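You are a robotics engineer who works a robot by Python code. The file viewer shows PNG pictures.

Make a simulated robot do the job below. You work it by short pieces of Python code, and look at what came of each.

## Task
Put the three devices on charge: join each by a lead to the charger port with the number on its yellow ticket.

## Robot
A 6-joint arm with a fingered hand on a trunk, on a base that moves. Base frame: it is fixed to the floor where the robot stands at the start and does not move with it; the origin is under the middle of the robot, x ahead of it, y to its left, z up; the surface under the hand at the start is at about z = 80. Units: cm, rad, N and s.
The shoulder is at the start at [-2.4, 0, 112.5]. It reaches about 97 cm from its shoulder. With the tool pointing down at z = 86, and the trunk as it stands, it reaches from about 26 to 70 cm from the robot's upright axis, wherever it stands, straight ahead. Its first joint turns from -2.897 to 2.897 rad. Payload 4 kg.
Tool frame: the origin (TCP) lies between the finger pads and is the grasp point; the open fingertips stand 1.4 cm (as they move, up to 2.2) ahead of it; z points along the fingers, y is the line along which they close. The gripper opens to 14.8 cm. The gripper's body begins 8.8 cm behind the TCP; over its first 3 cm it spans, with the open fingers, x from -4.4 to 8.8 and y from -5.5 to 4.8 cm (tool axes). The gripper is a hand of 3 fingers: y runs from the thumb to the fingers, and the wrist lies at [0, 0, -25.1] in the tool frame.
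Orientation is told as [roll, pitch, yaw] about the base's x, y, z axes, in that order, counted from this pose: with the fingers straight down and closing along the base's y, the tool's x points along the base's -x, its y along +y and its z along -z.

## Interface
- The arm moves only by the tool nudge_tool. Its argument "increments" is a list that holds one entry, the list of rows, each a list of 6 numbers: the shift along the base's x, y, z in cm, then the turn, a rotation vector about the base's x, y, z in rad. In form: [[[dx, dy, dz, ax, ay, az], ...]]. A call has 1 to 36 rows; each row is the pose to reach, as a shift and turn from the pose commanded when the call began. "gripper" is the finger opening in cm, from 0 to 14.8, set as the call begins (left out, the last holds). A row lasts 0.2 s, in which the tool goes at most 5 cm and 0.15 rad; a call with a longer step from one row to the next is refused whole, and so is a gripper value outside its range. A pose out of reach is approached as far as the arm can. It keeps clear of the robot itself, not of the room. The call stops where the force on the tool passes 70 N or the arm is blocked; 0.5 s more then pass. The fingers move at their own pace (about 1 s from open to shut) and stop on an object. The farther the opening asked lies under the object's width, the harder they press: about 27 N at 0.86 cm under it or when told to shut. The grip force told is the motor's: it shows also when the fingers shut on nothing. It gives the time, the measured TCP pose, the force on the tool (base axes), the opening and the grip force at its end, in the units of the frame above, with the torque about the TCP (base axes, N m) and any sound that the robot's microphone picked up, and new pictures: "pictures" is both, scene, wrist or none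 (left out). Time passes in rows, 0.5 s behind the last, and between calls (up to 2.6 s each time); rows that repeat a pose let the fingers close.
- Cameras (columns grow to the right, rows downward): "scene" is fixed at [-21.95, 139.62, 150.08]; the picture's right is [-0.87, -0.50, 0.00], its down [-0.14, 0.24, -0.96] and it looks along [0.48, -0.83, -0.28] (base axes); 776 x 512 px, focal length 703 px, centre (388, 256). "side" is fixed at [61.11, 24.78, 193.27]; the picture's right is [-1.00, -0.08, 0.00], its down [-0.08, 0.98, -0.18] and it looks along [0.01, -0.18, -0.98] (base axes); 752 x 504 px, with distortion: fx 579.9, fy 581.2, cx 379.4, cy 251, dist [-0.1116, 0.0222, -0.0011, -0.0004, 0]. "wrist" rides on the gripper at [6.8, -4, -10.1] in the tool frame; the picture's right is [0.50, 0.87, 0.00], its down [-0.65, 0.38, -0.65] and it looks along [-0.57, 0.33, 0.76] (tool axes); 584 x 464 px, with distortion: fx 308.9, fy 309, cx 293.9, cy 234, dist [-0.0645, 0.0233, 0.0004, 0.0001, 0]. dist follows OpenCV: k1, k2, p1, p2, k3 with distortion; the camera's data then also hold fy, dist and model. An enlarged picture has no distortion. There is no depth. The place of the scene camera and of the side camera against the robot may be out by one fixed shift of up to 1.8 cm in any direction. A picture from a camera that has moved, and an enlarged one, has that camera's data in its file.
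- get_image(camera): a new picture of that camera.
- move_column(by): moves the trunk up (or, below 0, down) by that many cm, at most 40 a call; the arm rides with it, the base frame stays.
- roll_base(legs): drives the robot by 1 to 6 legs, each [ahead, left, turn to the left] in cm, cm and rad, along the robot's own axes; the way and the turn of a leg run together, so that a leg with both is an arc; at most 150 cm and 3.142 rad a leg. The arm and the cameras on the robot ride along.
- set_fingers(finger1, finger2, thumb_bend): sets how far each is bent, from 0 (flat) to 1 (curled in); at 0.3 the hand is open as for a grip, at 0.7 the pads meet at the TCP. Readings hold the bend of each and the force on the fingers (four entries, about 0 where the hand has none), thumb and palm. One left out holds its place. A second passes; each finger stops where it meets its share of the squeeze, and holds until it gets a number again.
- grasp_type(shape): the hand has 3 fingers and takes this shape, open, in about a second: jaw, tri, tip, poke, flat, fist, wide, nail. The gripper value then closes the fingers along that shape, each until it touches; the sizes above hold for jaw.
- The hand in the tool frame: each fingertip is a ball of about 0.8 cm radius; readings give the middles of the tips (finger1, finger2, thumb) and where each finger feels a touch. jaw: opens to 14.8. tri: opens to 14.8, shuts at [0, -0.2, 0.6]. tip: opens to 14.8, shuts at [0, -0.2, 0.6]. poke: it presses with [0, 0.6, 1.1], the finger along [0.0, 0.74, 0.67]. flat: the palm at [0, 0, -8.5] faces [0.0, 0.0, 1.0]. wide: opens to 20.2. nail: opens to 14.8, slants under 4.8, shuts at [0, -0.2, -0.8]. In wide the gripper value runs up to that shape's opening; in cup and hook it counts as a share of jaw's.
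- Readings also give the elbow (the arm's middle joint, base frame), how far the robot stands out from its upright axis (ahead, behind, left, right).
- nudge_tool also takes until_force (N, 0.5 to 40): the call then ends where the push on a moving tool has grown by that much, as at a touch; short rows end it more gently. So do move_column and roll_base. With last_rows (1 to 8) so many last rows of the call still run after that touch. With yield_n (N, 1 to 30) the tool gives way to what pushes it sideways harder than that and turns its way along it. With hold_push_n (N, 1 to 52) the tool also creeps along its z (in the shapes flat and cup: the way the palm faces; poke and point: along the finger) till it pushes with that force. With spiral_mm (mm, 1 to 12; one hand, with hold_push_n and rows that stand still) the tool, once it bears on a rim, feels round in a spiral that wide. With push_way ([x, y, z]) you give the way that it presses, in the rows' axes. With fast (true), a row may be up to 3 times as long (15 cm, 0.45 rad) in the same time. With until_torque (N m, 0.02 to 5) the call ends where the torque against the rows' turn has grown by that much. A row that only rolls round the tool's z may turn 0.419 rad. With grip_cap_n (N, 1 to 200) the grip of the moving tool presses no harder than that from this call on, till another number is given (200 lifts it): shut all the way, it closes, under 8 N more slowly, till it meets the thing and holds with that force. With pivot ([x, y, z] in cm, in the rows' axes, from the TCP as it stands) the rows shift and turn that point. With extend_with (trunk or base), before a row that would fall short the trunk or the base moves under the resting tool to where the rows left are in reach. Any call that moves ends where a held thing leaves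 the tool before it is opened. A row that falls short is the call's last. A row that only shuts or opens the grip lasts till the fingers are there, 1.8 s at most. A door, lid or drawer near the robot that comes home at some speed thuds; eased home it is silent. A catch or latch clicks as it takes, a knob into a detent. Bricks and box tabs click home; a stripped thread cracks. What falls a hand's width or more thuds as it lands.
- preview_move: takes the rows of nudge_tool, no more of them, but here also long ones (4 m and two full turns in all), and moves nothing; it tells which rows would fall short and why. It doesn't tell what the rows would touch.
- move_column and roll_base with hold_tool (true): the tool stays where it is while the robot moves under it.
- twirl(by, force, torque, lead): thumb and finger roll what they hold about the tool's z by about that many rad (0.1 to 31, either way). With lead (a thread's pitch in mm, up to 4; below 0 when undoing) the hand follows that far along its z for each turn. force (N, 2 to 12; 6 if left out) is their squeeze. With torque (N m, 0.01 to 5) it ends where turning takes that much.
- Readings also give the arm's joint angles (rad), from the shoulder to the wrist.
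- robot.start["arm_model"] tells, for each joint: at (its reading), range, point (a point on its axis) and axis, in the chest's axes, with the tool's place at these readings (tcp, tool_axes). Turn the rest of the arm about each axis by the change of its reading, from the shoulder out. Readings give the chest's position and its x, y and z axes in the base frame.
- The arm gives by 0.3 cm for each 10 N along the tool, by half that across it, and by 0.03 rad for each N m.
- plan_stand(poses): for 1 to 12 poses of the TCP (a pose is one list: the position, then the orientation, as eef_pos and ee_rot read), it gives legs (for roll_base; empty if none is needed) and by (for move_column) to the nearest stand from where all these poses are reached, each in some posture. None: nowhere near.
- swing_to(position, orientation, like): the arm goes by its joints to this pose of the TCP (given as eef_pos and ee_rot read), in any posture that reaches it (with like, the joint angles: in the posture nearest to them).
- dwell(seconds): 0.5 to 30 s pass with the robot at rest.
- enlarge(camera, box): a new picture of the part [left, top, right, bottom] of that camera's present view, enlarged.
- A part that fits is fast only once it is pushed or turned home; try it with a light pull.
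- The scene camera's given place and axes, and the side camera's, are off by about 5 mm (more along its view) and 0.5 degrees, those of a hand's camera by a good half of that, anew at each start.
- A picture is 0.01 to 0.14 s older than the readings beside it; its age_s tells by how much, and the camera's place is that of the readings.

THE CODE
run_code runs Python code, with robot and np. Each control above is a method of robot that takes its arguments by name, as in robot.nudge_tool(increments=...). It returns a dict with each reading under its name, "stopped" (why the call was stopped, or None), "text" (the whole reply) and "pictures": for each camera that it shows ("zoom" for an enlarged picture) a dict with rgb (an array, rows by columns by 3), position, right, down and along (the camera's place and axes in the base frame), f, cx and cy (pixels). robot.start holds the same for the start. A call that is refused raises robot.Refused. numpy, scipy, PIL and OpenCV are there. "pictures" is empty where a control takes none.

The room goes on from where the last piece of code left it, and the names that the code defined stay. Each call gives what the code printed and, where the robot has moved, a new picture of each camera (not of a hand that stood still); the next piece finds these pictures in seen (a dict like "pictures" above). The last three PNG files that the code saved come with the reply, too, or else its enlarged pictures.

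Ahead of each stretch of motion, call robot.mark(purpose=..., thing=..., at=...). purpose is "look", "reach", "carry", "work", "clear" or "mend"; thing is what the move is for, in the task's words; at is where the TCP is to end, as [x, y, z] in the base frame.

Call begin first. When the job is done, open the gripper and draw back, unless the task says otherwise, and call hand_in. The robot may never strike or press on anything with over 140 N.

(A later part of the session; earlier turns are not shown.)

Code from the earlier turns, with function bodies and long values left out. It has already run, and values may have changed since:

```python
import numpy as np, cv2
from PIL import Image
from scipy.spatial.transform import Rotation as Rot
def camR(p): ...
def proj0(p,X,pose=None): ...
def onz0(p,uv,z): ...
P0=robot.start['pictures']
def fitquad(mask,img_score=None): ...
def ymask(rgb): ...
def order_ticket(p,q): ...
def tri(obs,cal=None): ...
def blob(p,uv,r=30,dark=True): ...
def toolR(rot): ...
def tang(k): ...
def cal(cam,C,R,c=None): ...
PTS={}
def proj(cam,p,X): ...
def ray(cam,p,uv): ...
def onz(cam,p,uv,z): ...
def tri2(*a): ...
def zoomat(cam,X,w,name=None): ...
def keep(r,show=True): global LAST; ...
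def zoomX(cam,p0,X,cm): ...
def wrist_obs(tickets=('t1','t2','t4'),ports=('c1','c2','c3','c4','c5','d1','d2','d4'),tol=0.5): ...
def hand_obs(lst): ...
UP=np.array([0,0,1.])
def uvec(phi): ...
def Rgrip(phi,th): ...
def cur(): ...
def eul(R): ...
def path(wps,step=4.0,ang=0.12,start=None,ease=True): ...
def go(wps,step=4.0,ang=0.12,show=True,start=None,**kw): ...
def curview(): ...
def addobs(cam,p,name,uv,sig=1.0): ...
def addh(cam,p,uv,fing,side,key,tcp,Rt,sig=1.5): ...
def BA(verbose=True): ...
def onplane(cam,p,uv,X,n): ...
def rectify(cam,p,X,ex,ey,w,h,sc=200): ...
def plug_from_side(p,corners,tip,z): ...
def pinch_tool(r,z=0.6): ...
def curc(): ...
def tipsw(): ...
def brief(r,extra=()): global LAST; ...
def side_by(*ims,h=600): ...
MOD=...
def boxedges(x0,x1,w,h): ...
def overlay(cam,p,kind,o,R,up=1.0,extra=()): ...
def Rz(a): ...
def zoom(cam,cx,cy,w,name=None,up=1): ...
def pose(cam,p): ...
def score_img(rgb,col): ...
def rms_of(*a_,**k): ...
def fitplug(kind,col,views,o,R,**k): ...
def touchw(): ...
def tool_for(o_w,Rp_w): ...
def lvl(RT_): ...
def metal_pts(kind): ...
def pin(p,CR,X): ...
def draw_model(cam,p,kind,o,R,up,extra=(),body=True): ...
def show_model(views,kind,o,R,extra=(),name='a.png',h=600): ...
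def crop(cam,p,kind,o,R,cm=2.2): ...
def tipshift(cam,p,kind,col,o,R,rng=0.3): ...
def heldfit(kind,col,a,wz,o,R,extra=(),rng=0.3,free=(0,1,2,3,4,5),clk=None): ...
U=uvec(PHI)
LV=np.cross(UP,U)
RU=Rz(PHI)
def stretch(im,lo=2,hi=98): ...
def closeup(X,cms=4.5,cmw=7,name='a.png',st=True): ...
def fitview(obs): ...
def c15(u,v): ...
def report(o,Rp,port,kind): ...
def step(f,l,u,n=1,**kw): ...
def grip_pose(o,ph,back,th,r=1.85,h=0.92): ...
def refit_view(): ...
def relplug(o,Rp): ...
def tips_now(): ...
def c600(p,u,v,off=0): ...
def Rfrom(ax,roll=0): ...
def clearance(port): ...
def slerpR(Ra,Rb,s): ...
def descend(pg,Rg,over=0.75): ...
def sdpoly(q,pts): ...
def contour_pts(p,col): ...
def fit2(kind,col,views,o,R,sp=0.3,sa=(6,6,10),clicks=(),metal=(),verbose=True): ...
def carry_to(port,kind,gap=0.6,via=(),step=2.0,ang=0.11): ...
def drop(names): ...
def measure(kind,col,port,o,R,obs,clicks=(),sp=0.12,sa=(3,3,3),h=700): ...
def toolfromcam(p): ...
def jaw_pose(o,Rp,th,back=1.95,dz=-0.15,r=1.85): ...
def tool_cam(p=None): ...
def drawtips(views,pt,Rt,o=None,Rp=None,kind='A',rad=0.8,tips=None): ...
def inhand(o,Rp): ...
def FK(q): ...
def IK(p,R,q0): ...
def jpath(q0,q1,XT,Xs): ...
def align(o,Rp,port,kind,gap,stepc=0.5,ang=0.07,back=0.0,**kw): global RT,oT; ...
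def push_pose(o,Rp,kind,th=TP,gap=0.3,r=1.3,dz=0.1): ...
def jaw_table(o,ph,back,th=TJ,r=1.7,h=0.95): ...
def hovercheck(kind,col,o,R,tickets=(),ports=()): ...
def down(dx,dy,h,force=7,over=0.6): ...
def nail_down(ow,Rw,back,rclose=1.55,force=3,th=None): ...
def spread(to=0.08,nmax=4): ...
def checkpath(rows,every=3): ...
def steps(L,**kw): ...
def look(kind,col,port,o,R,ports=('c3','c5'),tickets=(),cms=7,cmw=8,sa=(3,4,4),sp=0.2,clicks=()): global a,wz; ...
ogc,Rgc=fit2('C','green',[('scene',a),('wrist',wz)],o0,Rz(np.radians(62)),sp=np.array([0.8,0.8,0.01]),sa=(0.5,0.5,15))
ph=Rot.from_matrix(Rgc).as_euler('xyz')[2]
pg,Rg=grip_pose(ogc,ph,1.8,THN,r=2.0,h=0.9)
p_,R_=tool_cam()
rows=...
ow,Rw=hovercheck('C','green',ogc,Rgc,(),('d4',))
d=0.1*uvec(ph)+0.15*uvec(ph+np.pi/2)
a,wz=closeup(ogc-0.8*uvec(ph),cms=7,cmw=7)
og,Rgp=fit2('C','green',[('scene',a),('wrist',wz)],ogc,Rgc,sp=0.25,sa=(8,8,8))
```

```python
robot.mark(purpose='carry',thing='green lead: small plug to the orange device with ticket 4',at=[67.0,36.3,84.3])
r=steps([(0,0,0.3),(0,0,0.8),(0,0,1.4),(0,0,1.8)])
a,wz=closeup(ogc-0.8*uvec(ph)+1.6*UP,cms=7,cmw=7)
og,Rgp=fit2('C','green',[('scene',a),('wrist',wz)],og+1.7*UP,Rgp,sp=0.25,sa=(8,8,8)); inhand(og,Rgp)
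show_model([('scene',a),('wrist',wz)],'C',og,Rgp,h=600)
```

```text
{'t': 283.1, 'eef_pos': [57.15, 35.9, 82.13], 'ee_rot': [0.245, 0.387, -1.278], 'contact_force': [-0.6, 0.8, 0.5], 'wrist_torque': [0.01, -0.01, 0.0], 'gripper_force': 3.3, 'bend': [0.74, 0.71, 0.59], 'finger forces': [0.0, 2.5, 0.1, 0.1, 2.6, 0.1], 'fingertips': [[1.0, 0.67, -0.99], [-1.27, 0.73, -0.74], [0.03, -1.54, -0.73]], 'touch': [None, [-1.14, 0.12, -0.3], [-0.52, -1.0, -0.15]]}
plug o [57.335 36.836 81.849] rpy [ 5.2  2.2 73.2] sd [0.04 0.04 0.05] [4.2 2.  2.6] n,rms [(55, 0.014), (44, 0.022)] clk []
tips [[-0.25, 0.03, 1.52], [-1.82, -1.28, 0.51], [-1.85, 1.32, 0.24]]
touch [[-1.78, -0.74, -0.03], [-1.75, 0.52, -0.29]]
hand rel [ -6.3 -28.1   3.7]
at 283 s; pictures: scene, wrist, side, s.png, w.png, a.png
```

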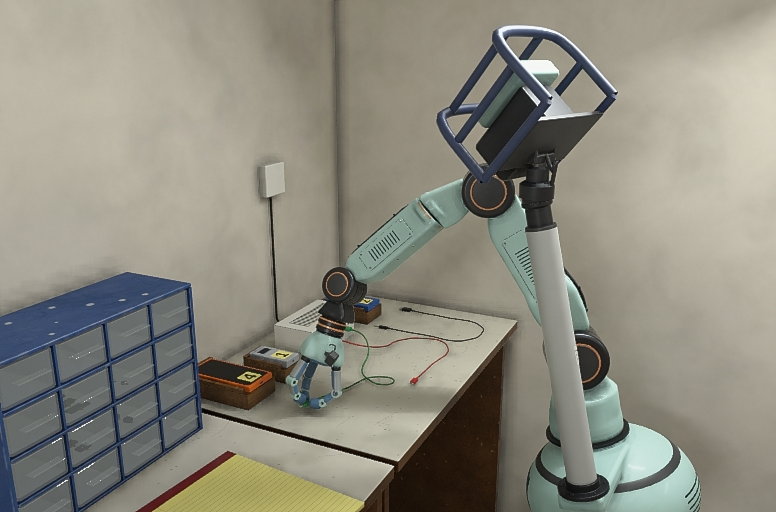

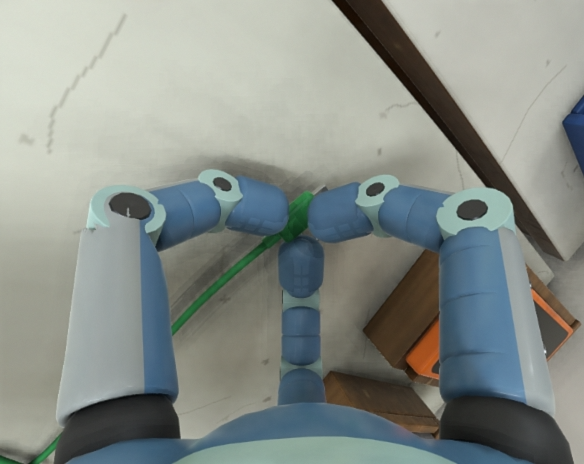

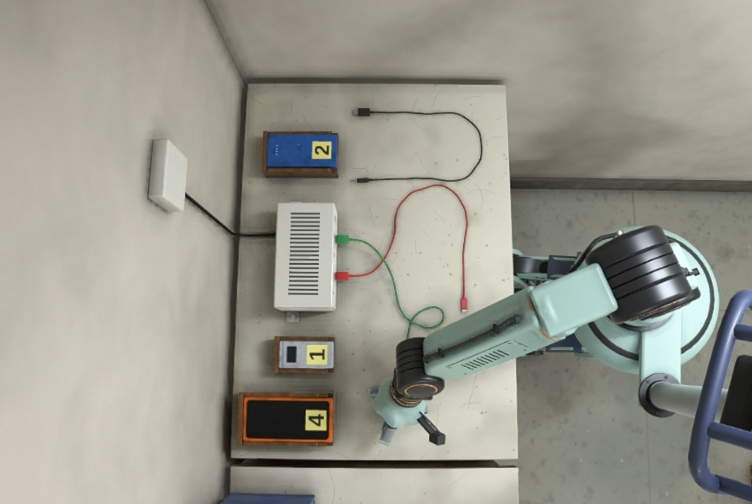

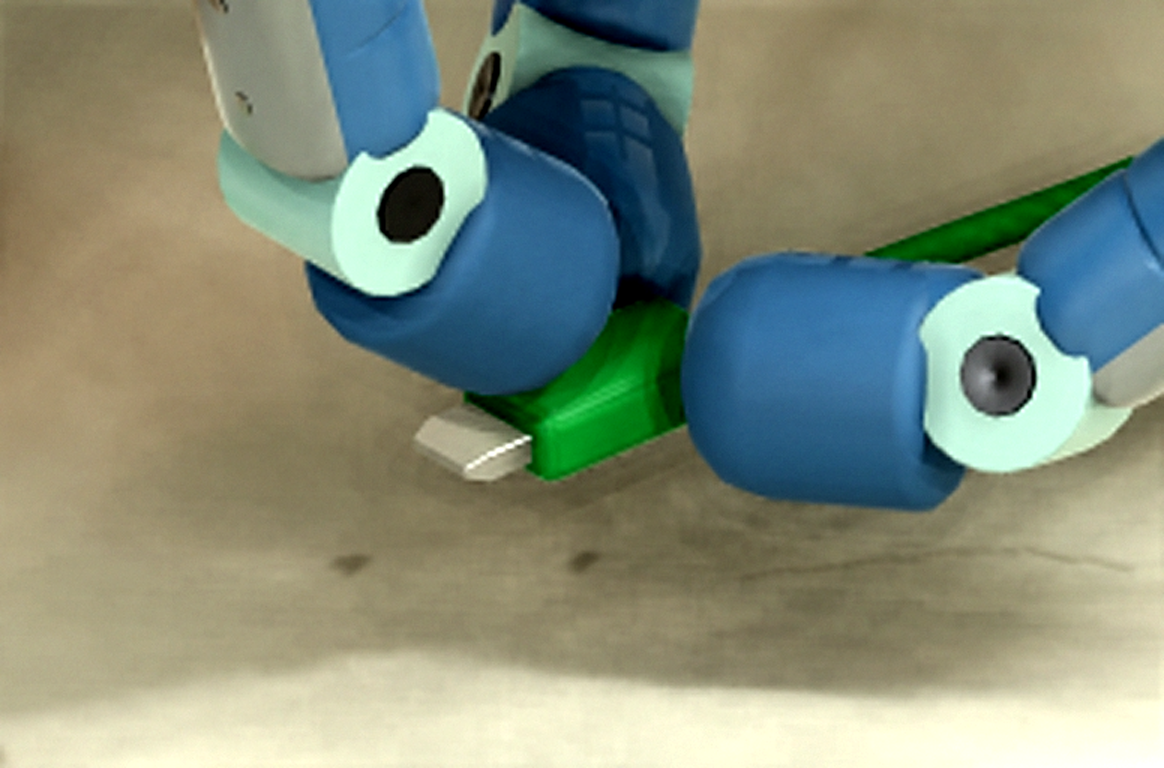

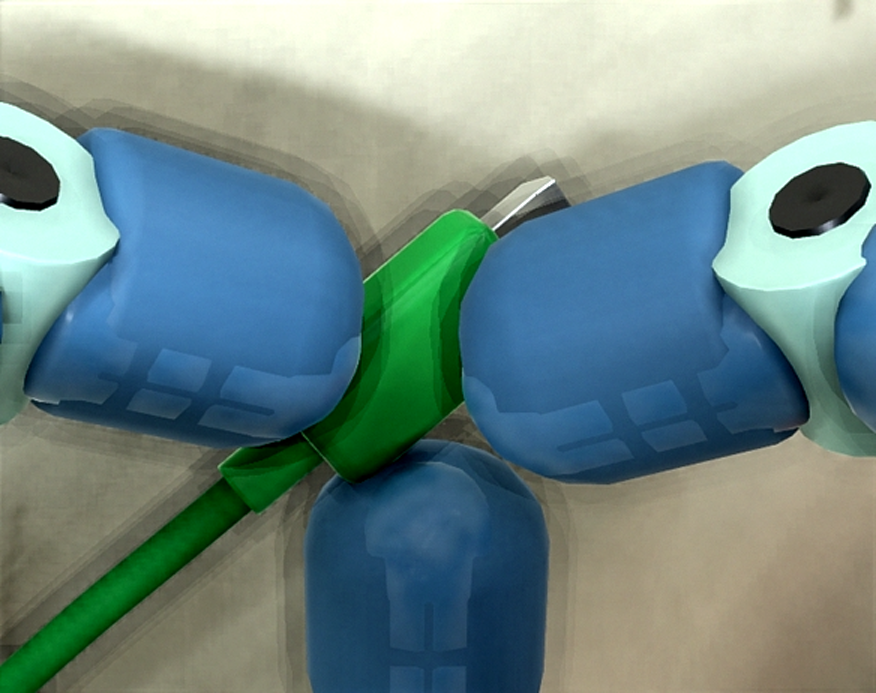

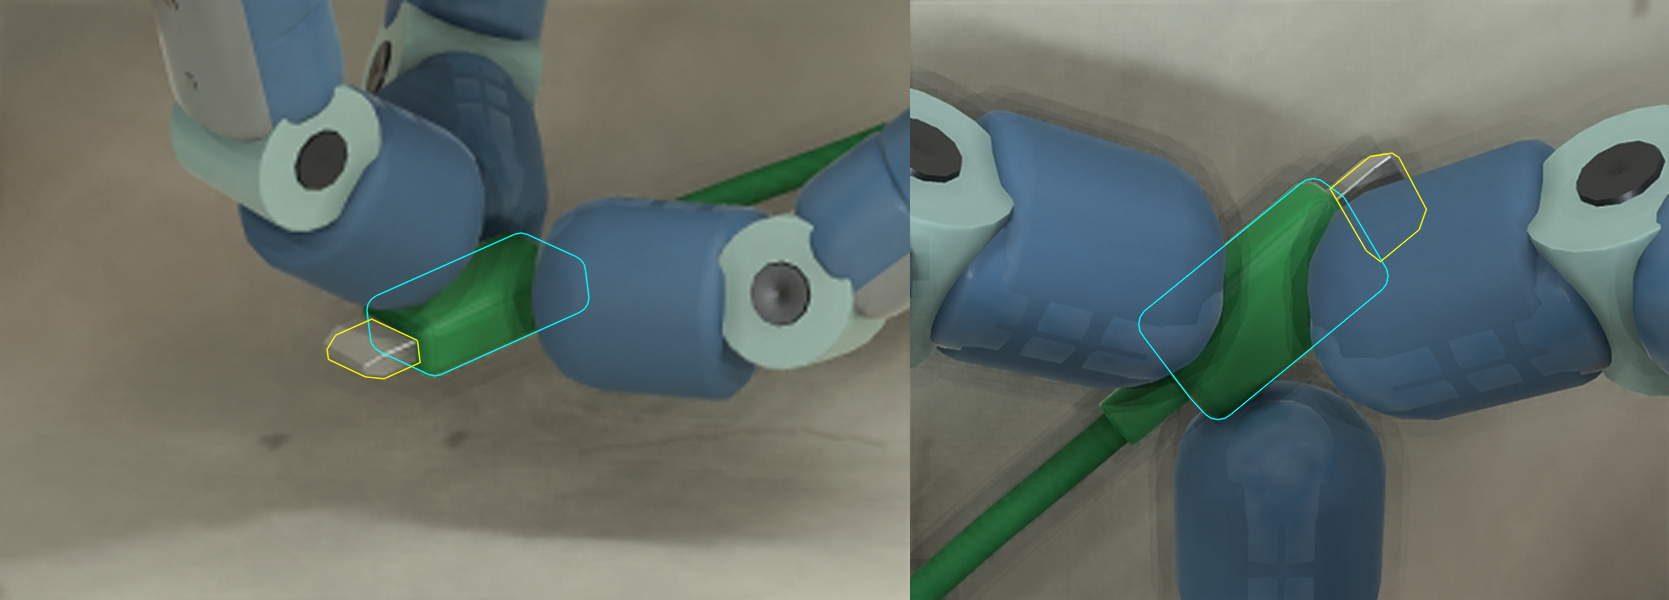

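```python
og,Rgp=fit2('C','green',[('scene',a),('wrist',wz)],og,Rz(np.radians(75)),sp=0.25,sa=(2,3,4)); inhand(og,Rgp)
p_,R_=tool_cam(); oT=R_.T@(og-p_); RT=R_.T@Rgp
pt,Rt_=tool_for(PTS['d4']-(0.66+1.1)*U+0.25*UP,RU)
rows=path([(np.array([58.3,36.2,84.0]),slerpR(R_,Rt_,0.25)),(np.array([61.5,36.3,85.6]),slerpR(R_,Rt_,0.75)),(pt-1.3*U+0.45*UP,Rt_),(pt,Rt_)],step=0.9,ang=0.075,start=(p_,R_))
print(len(rows),pt)
if checkpath(rows):
    r=brief(robot.nudge_tool(increments=[rows],gripper=0.5,grip_cap_n=7),('gripper_width',))
    p_,R_=cur(); oe=p_+R_@oT; Re=R_@RT
    a,wz=closeup(oe+0.5*U,cms=5.5,cmw=7)
```

```text
plug o [57.303 36.932 81.935] rpy [ 0.4  0.6 74.2] sd [0.04 0.03 0.04] [1.9 1.8 2.2] n,rms [(51, 0.004), (40, 0.016)] clk []
tips [[-0.29, -0.15, 1.44], [-1.91, -1.34, 0.36], [-1.9, 1.27, 0.32]]
touch [[-1.88, -0.76, -0.13], [-1.83, 0.52, -0.29]]
hand rel [ -0.8 -26.7   0. ]
21 [65.31  36.245 84.436]
wrist [[0.44, 0.57, -0.14], [0.31, 0.5, 0.19], [0.08, 0.45, 0.61], [-0.19, 0.45, 1.09], [-0.43, 0.51, 1.52], [-0.59, 0.59, 1.87], [-0.64, 0.65, 2.03]] min|q5| 0.44810199743700013 max dq 0.1587510265113431
every row is in reach
fingertips at the last pose, as now bent (base frame): [[66.0, 36.1, 86.0], [64.5, 34.7, 84.9], [64.3, 37.3, 84.9]]
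{'t': 287.7, 'eef_pos': [65.46, 35.84, 84.58], 'ee_rot': [0.256, 0.394, -2.493], 'contact_force': [-0.4, -0.1, 0.3], 'wrist_torque': [0.02, 0.01, -0.02], 'gripper_force': 2.6, 'bend': [0.74, 0.72, 0.59], 'finger forces': [0.1, 2.6, 0.0, 0.0, 2.6, 0.1], 'fingertips': [[0.91, 0.62, -0.95], [-1.27, 0.73, -0.74], [0.03, -1.54, -0.73]], 'touch': [None, [-1.06, 0.09, -0.14], [-0.47, -1.03, -0.14]], 'gripper_width': 1.34}
at 288 s; pictures: scene, wrist, side, s.png, w.png
```

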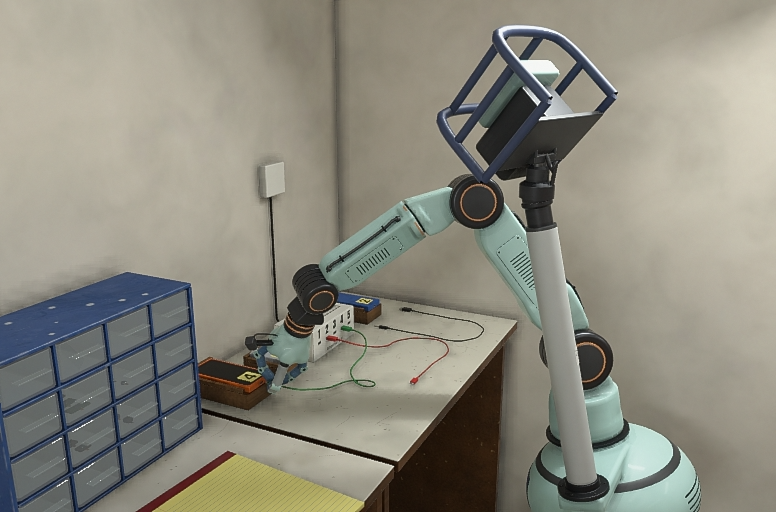

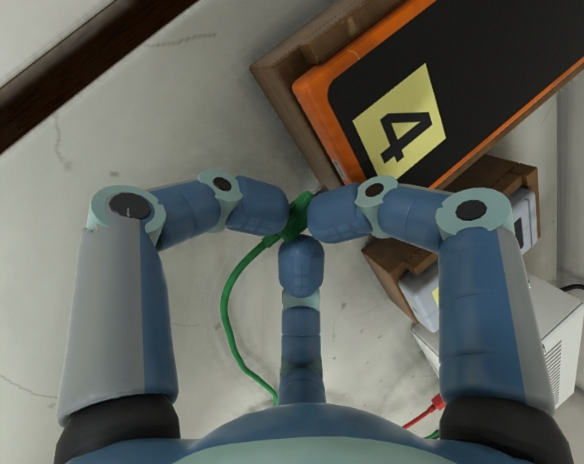

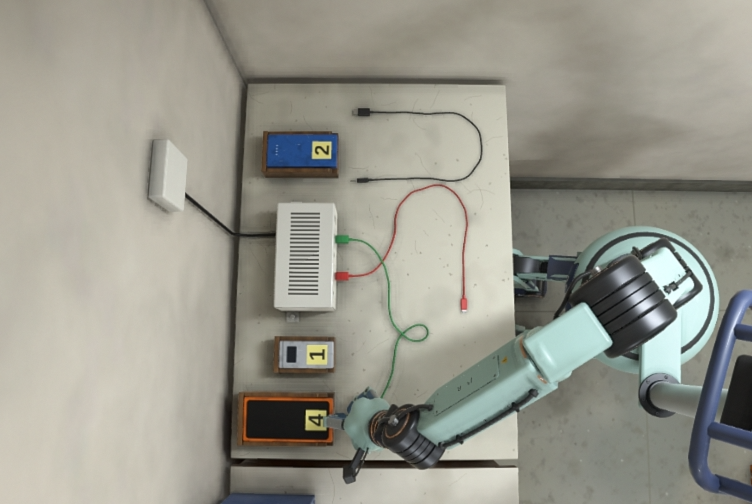

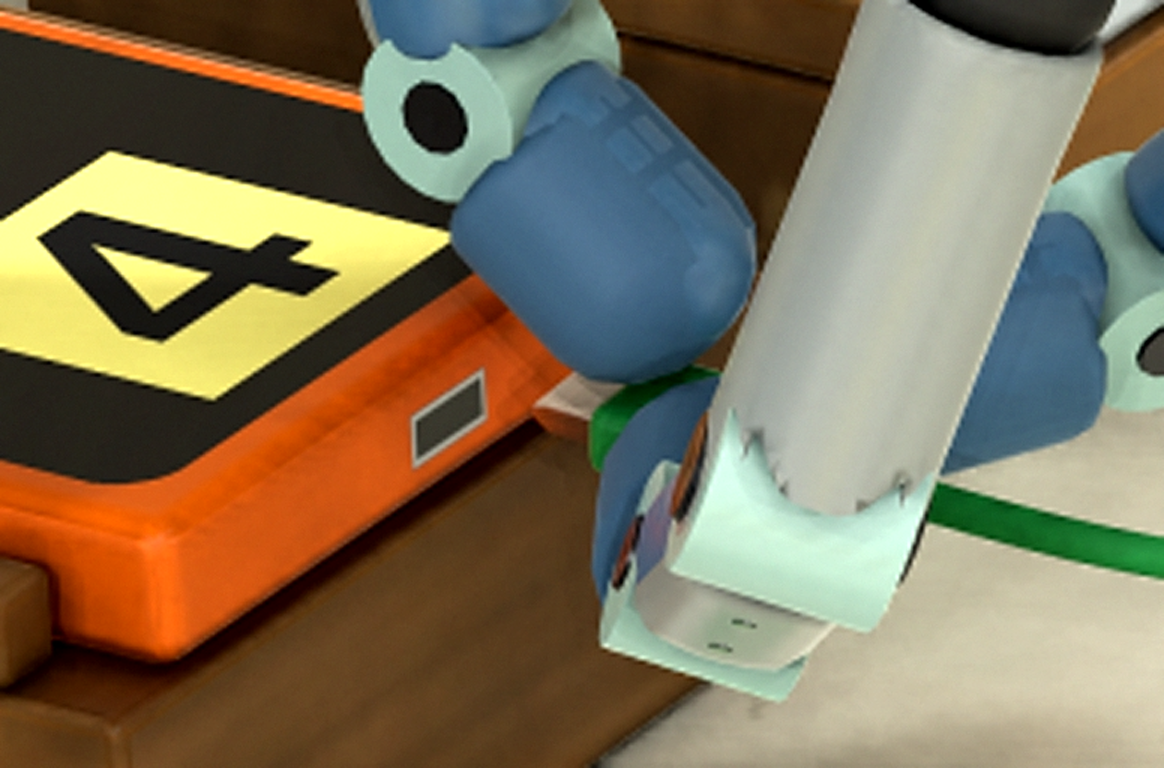

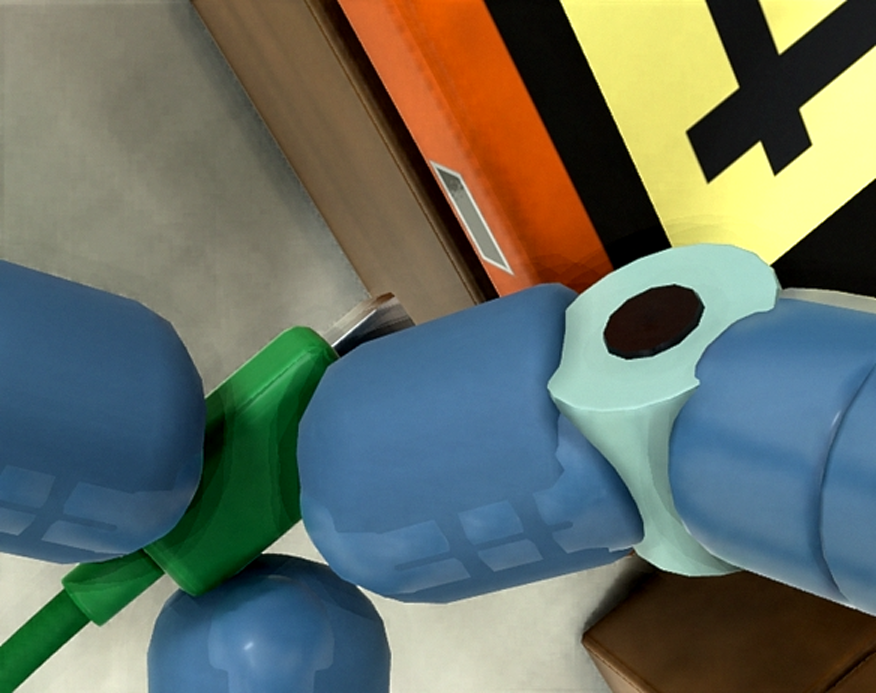

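```python
wrist_obs(('t4',),('d4',))
w0=robot.get_image(camera='wrist')['pictures']['wrist']
wt=zoomX('wrist',w0,np.mean([PTS['t4'+k] for k in ('fl','fr','nl','nr')],0),9)
im=cv2.resize(wt['rgb'],None,fx=1.5,fy=1.5,interpolation=cv2.INTER_CUBIC); Image.fromarray(im).save('b.png')
fitview([(wz,PTS['d4'],c15(472,218))])
og,Rgp=fit2('C','green',[('scene',a),('wrist',wz)],oe,Re,sp=0.2,sa=(3,3,4)); report(og,Rgp,'d4','C'); inhand(og,Rgp)
show_model([('scene',a),('wrist',wz)],'C',og,Rgp,h=700)
```

```text
code7:43: RuntimeWarning: Mean of empty slice.
  pts=c[m]; mu=pts.mean(0); _,_,V=np.linalg.svd(pts-mu); nn=V[1]
numpy/_core/_methods.py:136: RuntimeWarning: invalid value encountered in divide
  ret = um.true_divide(
[('t4', 'no'), ('d4', 'no')]
view e [ 0.171 -0.028  0.083  0.    -0.    -0.   ] res [ 0.004 -0.001]
plug o [66.347 36.134 84.448] rpy [ 0.3 -0.5  5.1] sd [0.01 0.03 0.05] [2.6 2.6 2.2] n,rms [(14, 0.009), (47, 0.015)] clk []
tip rel. port (ahead,left,up) [-0.989 -0.264  0.282] angles rel [ 0.3 -0.5  0.8]
tips [[-0.23, -0.11, 1.45], [-1.8, -1.28, 0.47], [-1.76, 1.34, 0.42]]
touch [[-1.65, -0.63, -0.14], [-1.67, 0.63, -0.18]]
hand rel [ -1.  -26.2  -0.6]
at 288 s; pictures: b.png, a.png
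```

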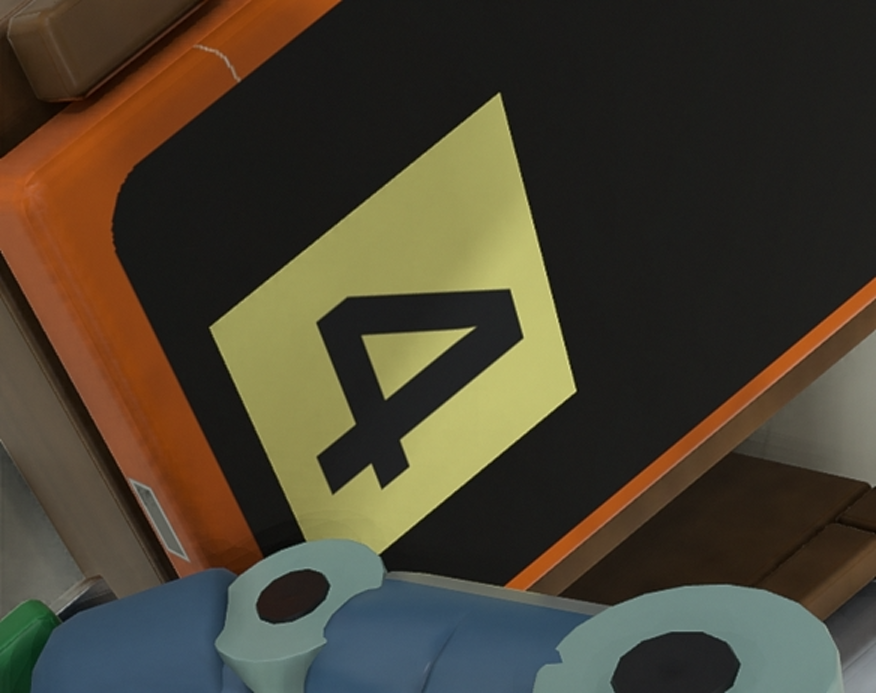

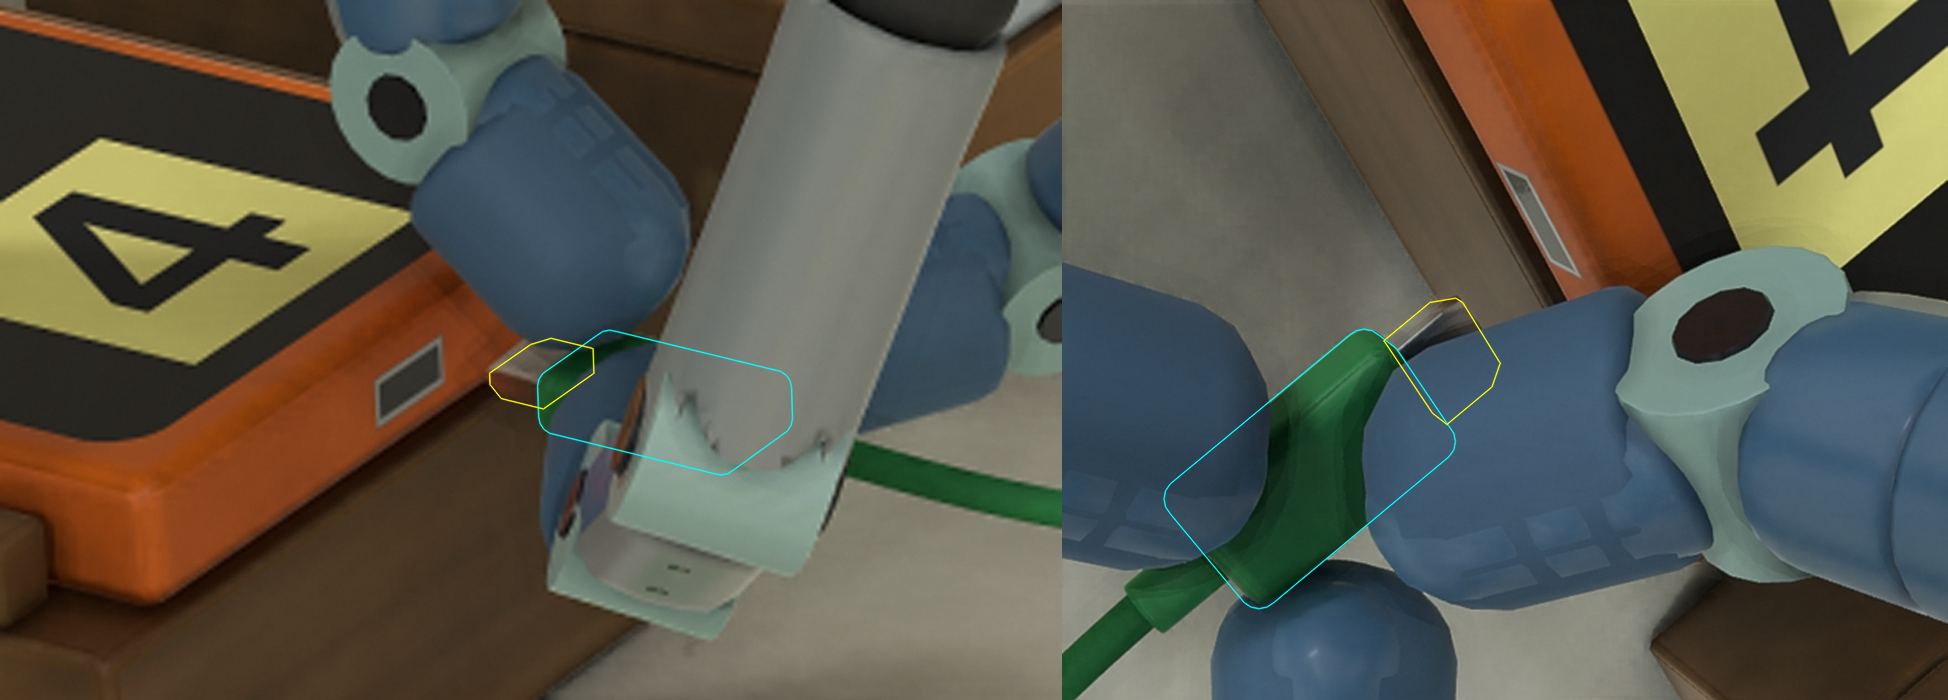

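```python
obs4=[(wz,PTS['d4'],c15(472,218)),(wt,PTS['t4nl'],c15(209,328)),(wt,PTS['t4fl'],c15(500,92)),(wt,PTS['t4fr'],c15(577,391))]
fitview(obs4)
def tipzoom(X,cms=3.2,cmw=3.6):
    a2=zoomX('scene',P0['scene'],X,cms)
    w0=robot.get_image(camera='wrist')['pictures']['wrist']; w2=zoomX('wrist',w0,X,cmw)
    for p,n in ((a2,'s.png'),(w2,'w.png')):
        im=(np.clip(p['rgb']/255.,0,1)**0.7*255).astype(np.uint8)
        Image.fromarray(cv2.resize(stretch(im),None,fx=1.5,fy=1.5,interpolation=cv2.INTER_CUBIC)).save(n)
    return a2,w2
a2,w2=tipzoom(og+0.9*U)
```

```text
view e [ 0.201 -0.056  0.025  0.     0.001 -0.001] res [ 0.     0.007  0.012 -0.011 -0.002  0.005 -0.005 -0.002]
at 288 s; pictures: s.png, w.png
```

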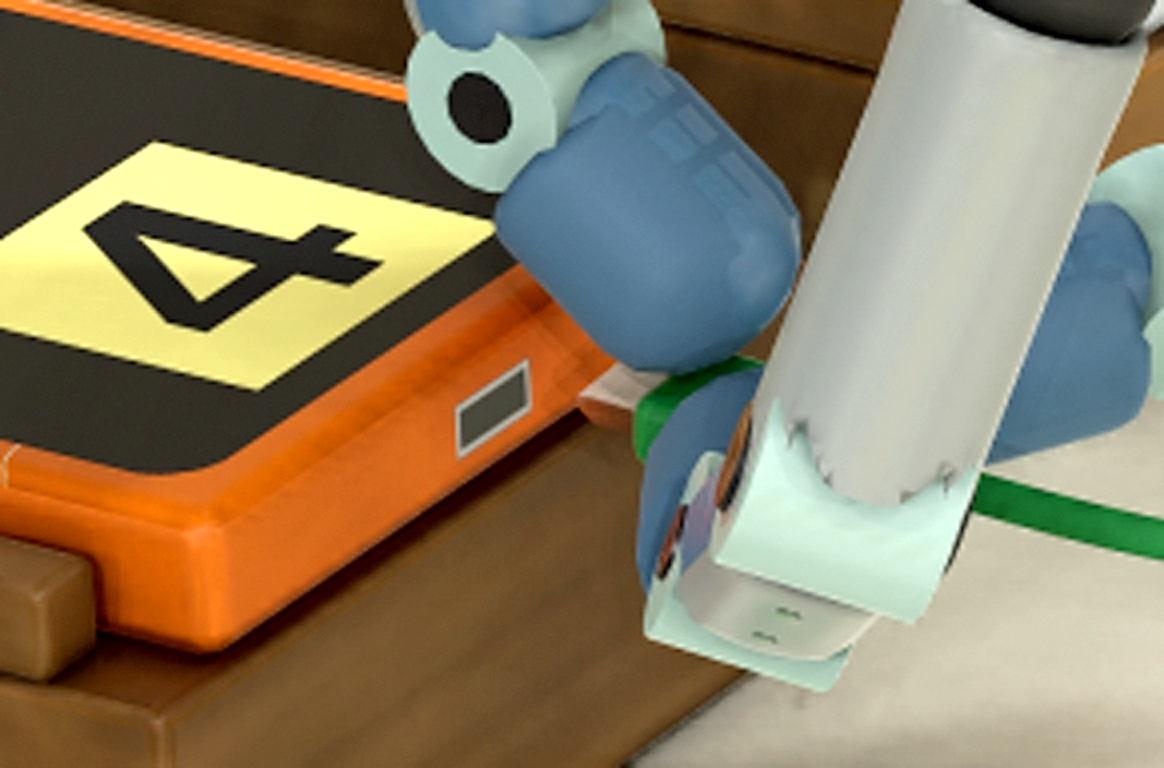

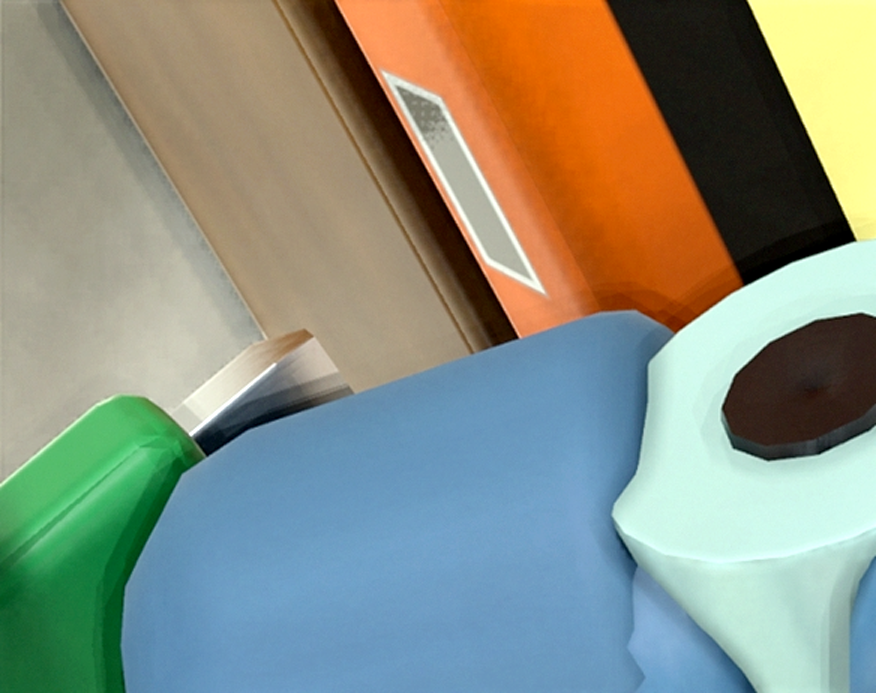

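```python
print((proj('scene',a2,PTS['d4'])[0]+0.5)*1.5-0.5)
fitview(obs4[1:]+[(w2,PTS['d4'],c15(464,181.5))])
def mp(kind,n):
    m=MOD[kind]; sy=1 if n[1]=='l' else -1; sz=1 if n[0]=='t' else -1
    return {'f':[m['l'],sy*(m['mw']-m['cy']),sz*(m['mh']-m['cz'])],'c':[m['l']-m['ch'],sy*m['mw'],sz*m['mh']],'b':[0,sy*m['mw'],sz*m['mh']]}[n[2]]
cl=[('wrist',w2,mp('C','tlf'),c15(313,336)),('wrist',w2,mp('C','tlc'),c15(276,363)),('wrist',w2,mp('C','blc'),c15(254,343)),('scene',a2,mp('C','tlf'),c15(579,396)),('scene',a2,mp('C','trf'),c15(617,362))]
og,Rgp=fit2('C','green',[('scene',a),('wrist',wz)],oe,Re,sp=0.3,sa=(5,5,5),clicks=cl); report(og,Rgp,'d4','C'); inhand(og,Rgp)
show_model([('scene',a2),('wrist',wz)],'C',og,Rgp,h=700)
```

```text
[493.351 408.248]
view e [ 0.198 -0.057  0.03   0.     0.001 -0.   ] res [ 0.012 -0.013 -0.003  0.004 -0.006 -0.003  0.002  0.011]
plug o [66.366 36.148 84.466] rpy [-0.8 -4.4  8.1] sd [0.02 0.04 0.05] [2.1 1.7 1.1] n,rms [(14, 0.012), (45, 0.014)] clk [ 0.    0.01  0.   -0.01 -0.01 -0.02 -0.01 -0.    0.02 -0.  ]
tip rel. port (ahead,left,up) [-0.972 -0.217  0.343] angles rel [-0.8 -4.4  3.8]
tips [[-0.14, -0.16, 1.39], [-1.83, -1.24, 0.51], [-1.66, 1.37, 0.49]]
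touch [[-1.69, -0.59, -0.1], [-1.65, 0.68, -0.12]]
hand rel [ -0.1 -22.3  -3.9]
at 288 s; pictures: a.png
```

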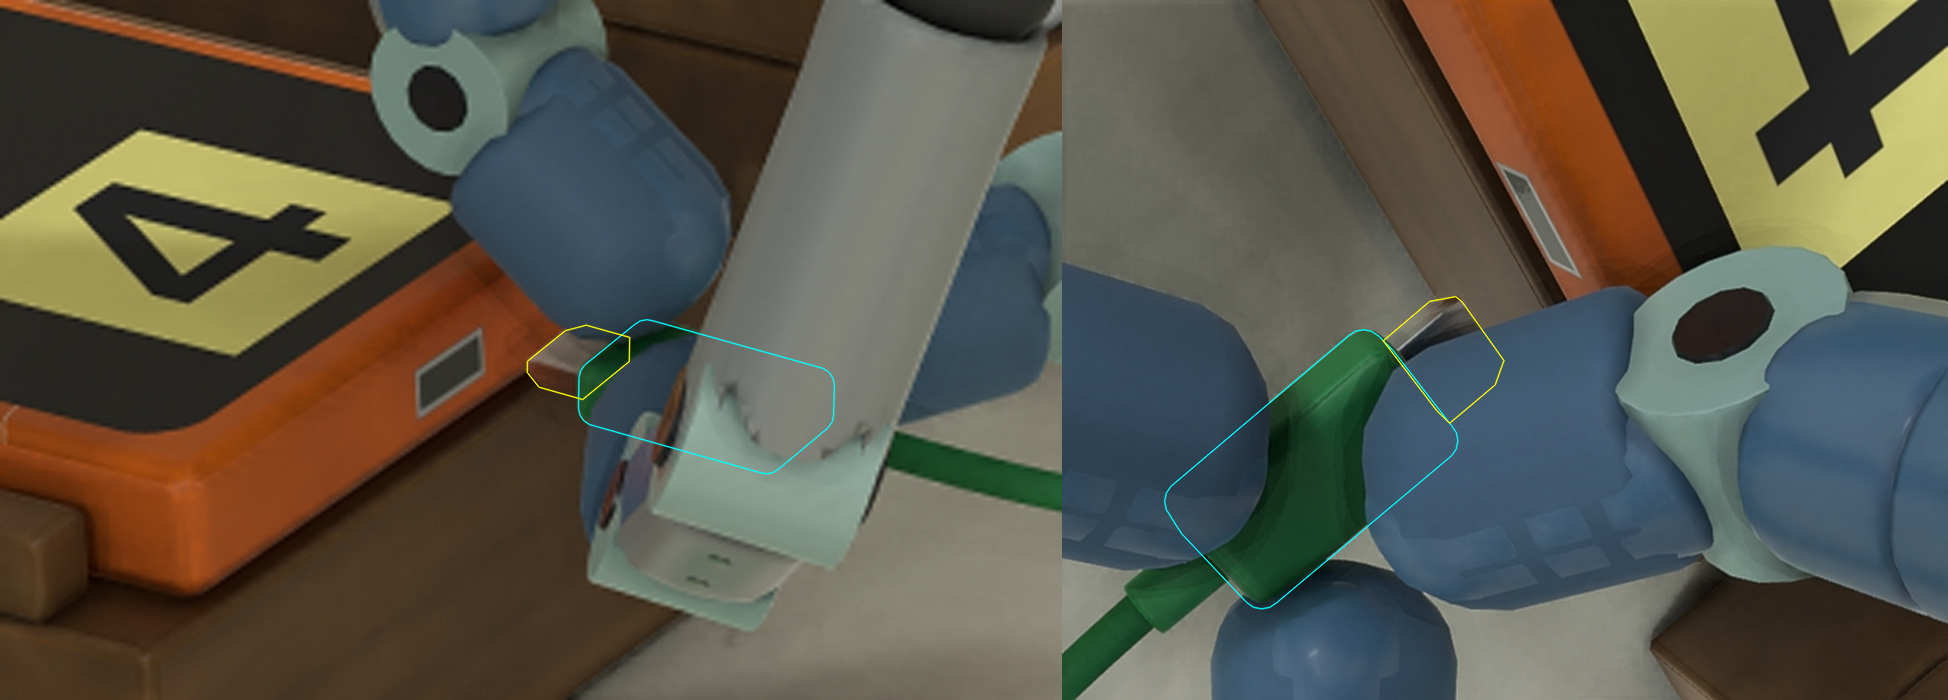

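```python
tip=og+Rgp@[0.66,0,0]
Rm=RU@Rot.from_euler('xyz',[-0.4,-3.0,2.8],degrees=True).as_matrix(); om=tip-Rm@[0.66,0,0]
rows=align(om,Rm,'d4','C',0.25,stepc=0.25)
r=brief(robot.nudge_tool(increments=[rows],until_force=3))
p_,R_=cur(); oe=p_+R_@oT; Re=R_@RT
a,wz=closeup(oe+0.1*U,cms=5.5,cmw=7)
w0=robot.get_image(camera='wrist')['pictures']['wrist']
wt=zoomX('wrist',w0,np.mean([PTS['t4'+k] for k in ('fl','fr','nl','nr')],0),9)
Image.fromarray(cv2.resize(wt['rgb'],None,fx=1.5,fy=1.5,interpolation=cv2.INTER_CUBIC)).save('b.png')
a2,w2=tipzoom(PTS['d4']-0.4*U)
```

```text
n 4 q end [-0.626  0.351  0.     1.593 -0.549  0.729  1.973] f1 tip [-1.079 -0.17   1.373]
{'t': 289.0, 'eef_pos': [66.21, 36.44, 84.26], 'ee_rot': [0.222, 0.351, -2.554], 'contact_force': [0.0, -0.3, 0.0], 'wrist_torque': [-0.03, -0.01, -0.01], 'gripper_force': 3.4, 'bend': [0.74, 0.72, 0.59], 'finger forces': [0.1, 2.5, 0.0, 0.1, 2.6, 0.0], 'fingertips': [[0.91, 0.62, -0.95], [-1.27, 0.73, -0.74], [0.03, -1.54, -0.73]], 'touch': [None, [-1.08, 0.04, -0.17], [-0.5, -0.98, -0.2]]}
at 289 s; pictures: scene, wrist, side, b.png, s.png, w.png
```

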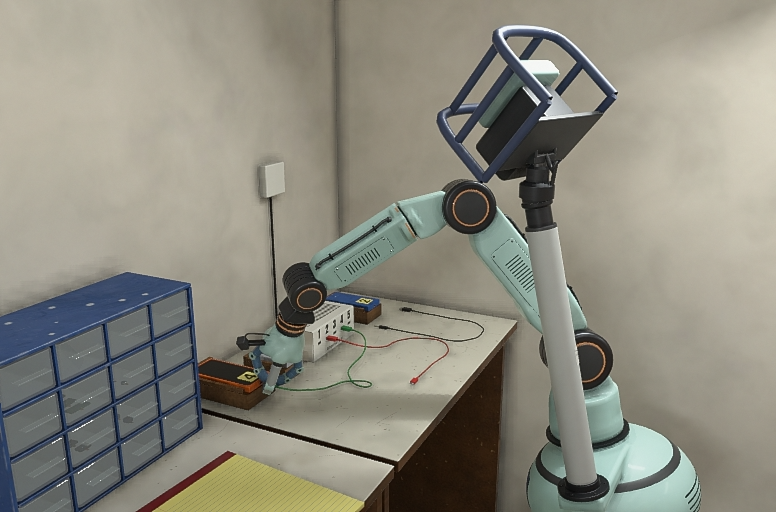

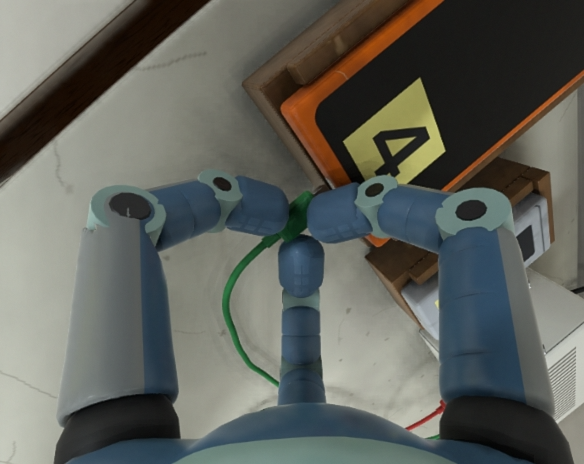

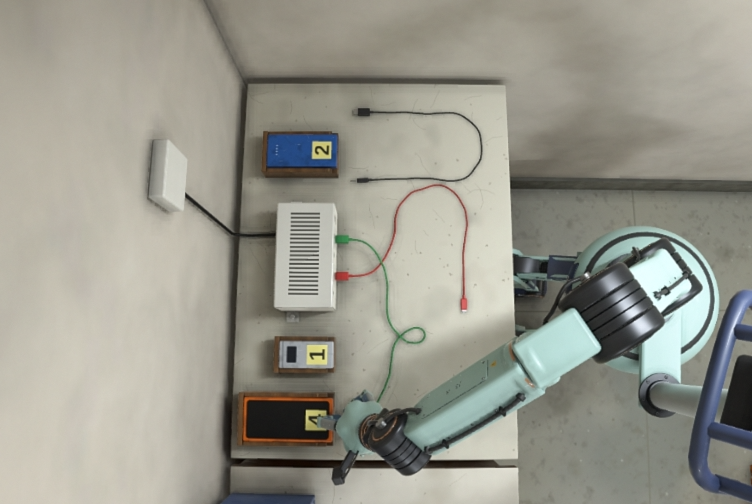

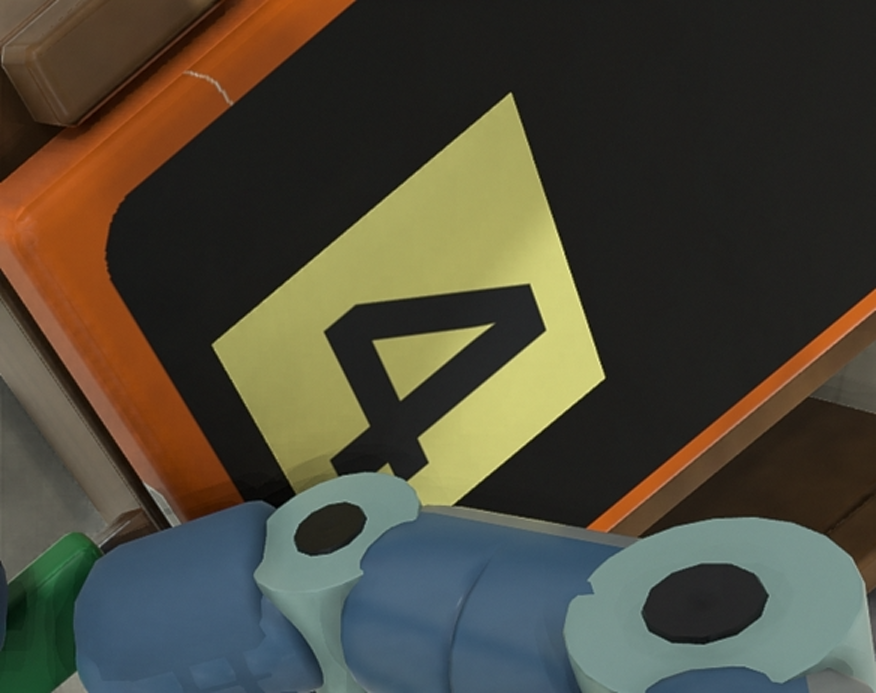

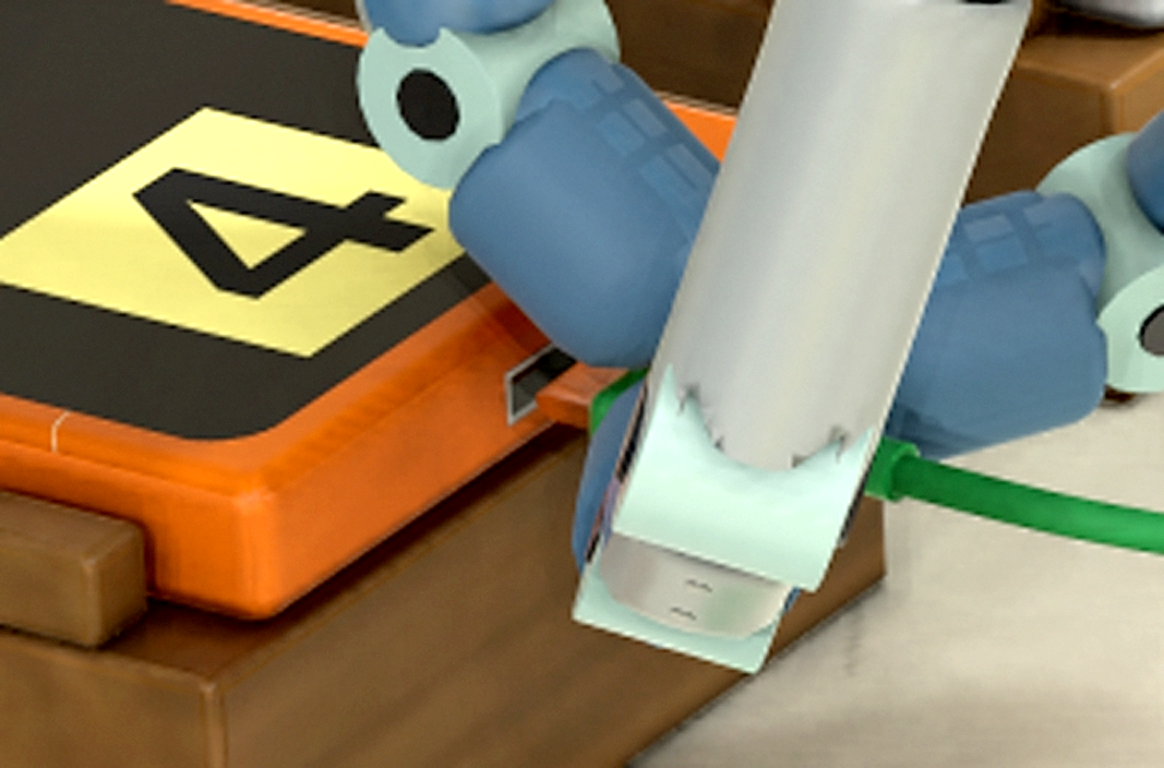

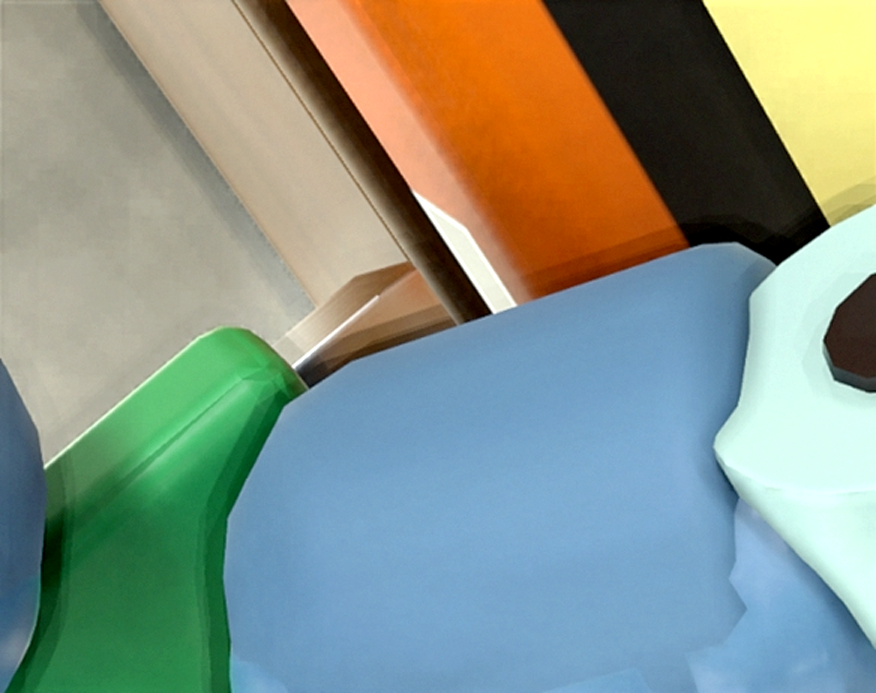

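```python
def onface(cam,p,uv,port):
    C,d=ray(cam,p,uv); d=d[0]; return C+d*((PTS[port]-C)@U)/(d@U)
tl=onface('scene',a2,c15(505,373),'d4'); bl=onface('scene',a2,c15(507,425),'d4'); print((tl-PTS['d4'])@RU,(bl-PTS['d4'])@RU)
hw,hh=0.52,0.235
fitview([(wt,PTS['t4nl'],c15(212,345)),(wt,PTS['t4fl'],c15(512,92)),(wt,PTS['t4fr'],c15(606,378))])
for uv in ((411,188),(466,228)):
    for X in (PTS['d4']+hw*LV+hh*UP,PTS['d4']+hw*LV-hh*UP): pass
print('port corners pred',[(proj('wrist',w2,PTS['d4']+hw*LV+s*hh*UP)[0]+0.5)*1.5-0.5 for s in (-1,1)])
cl=[('wrist',w2,mp('C','tlf'),c15(417,268)),('wrist',w2,mp('C','tlc'),c15(379,295)),('wrist',w2,mp('C','blc'),c15(356,276)),('scene',a2,mp('C','tlf'),c15(536,394)),('scene',a2,[-2.9,0,0],c15(905,472))]
og,Rgp=fit2('C','green',[('scene',a),('wrist',wz)],oe,Re,sp=0.3,sa=(3,5,5),clicks=cl); report(og,Rgp,'d4','C'); inhand(og,Rgp)
show_model([('scene',a2),('wrist',wz)],'C',og,Rgp,extra=[og+Rgp@[-2.9,0,0]],h=700)
```

```text
[0.    0.547 0.26 ] [ 0.     0.557 -0.233]
view e [ 0.094 -0.008 -0.09   0.     0.001 -0.   ] res [ 0.008 -0.004 -0.003  0.002 -0.004 -0.   ]
port corners pred [array([415.464, 197.659]), array([466.628, 232.892])]
plug o [67.099 36.527 84.142] rpy [ 0.6 -1.3  5.6] sd [0.01 0.02 0.02] [2.6 0.7 0.7] n,rms [(45, 0.016)] clk [-0.    0.02  0.   -0.01 -0.01 -0.02 -0.    0.   -0.01  0.  ]
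tip rel. port (ahead,left,up) [-0.21   0.077 -0.016] angles rel [ 0.6 -1.3  1.3]
tips [[-0.19, -0.16, 1.38], [-1.89, -1.24, 0.51], [-1.7, 1.37, 0.45]]
touch [[-1.79, -0.56, -0.1], [-1.72, 0.61, -0.09]]
hand rel [ -1.2 -22.4  -3.8]
at 289 s; pictures: a.png
```

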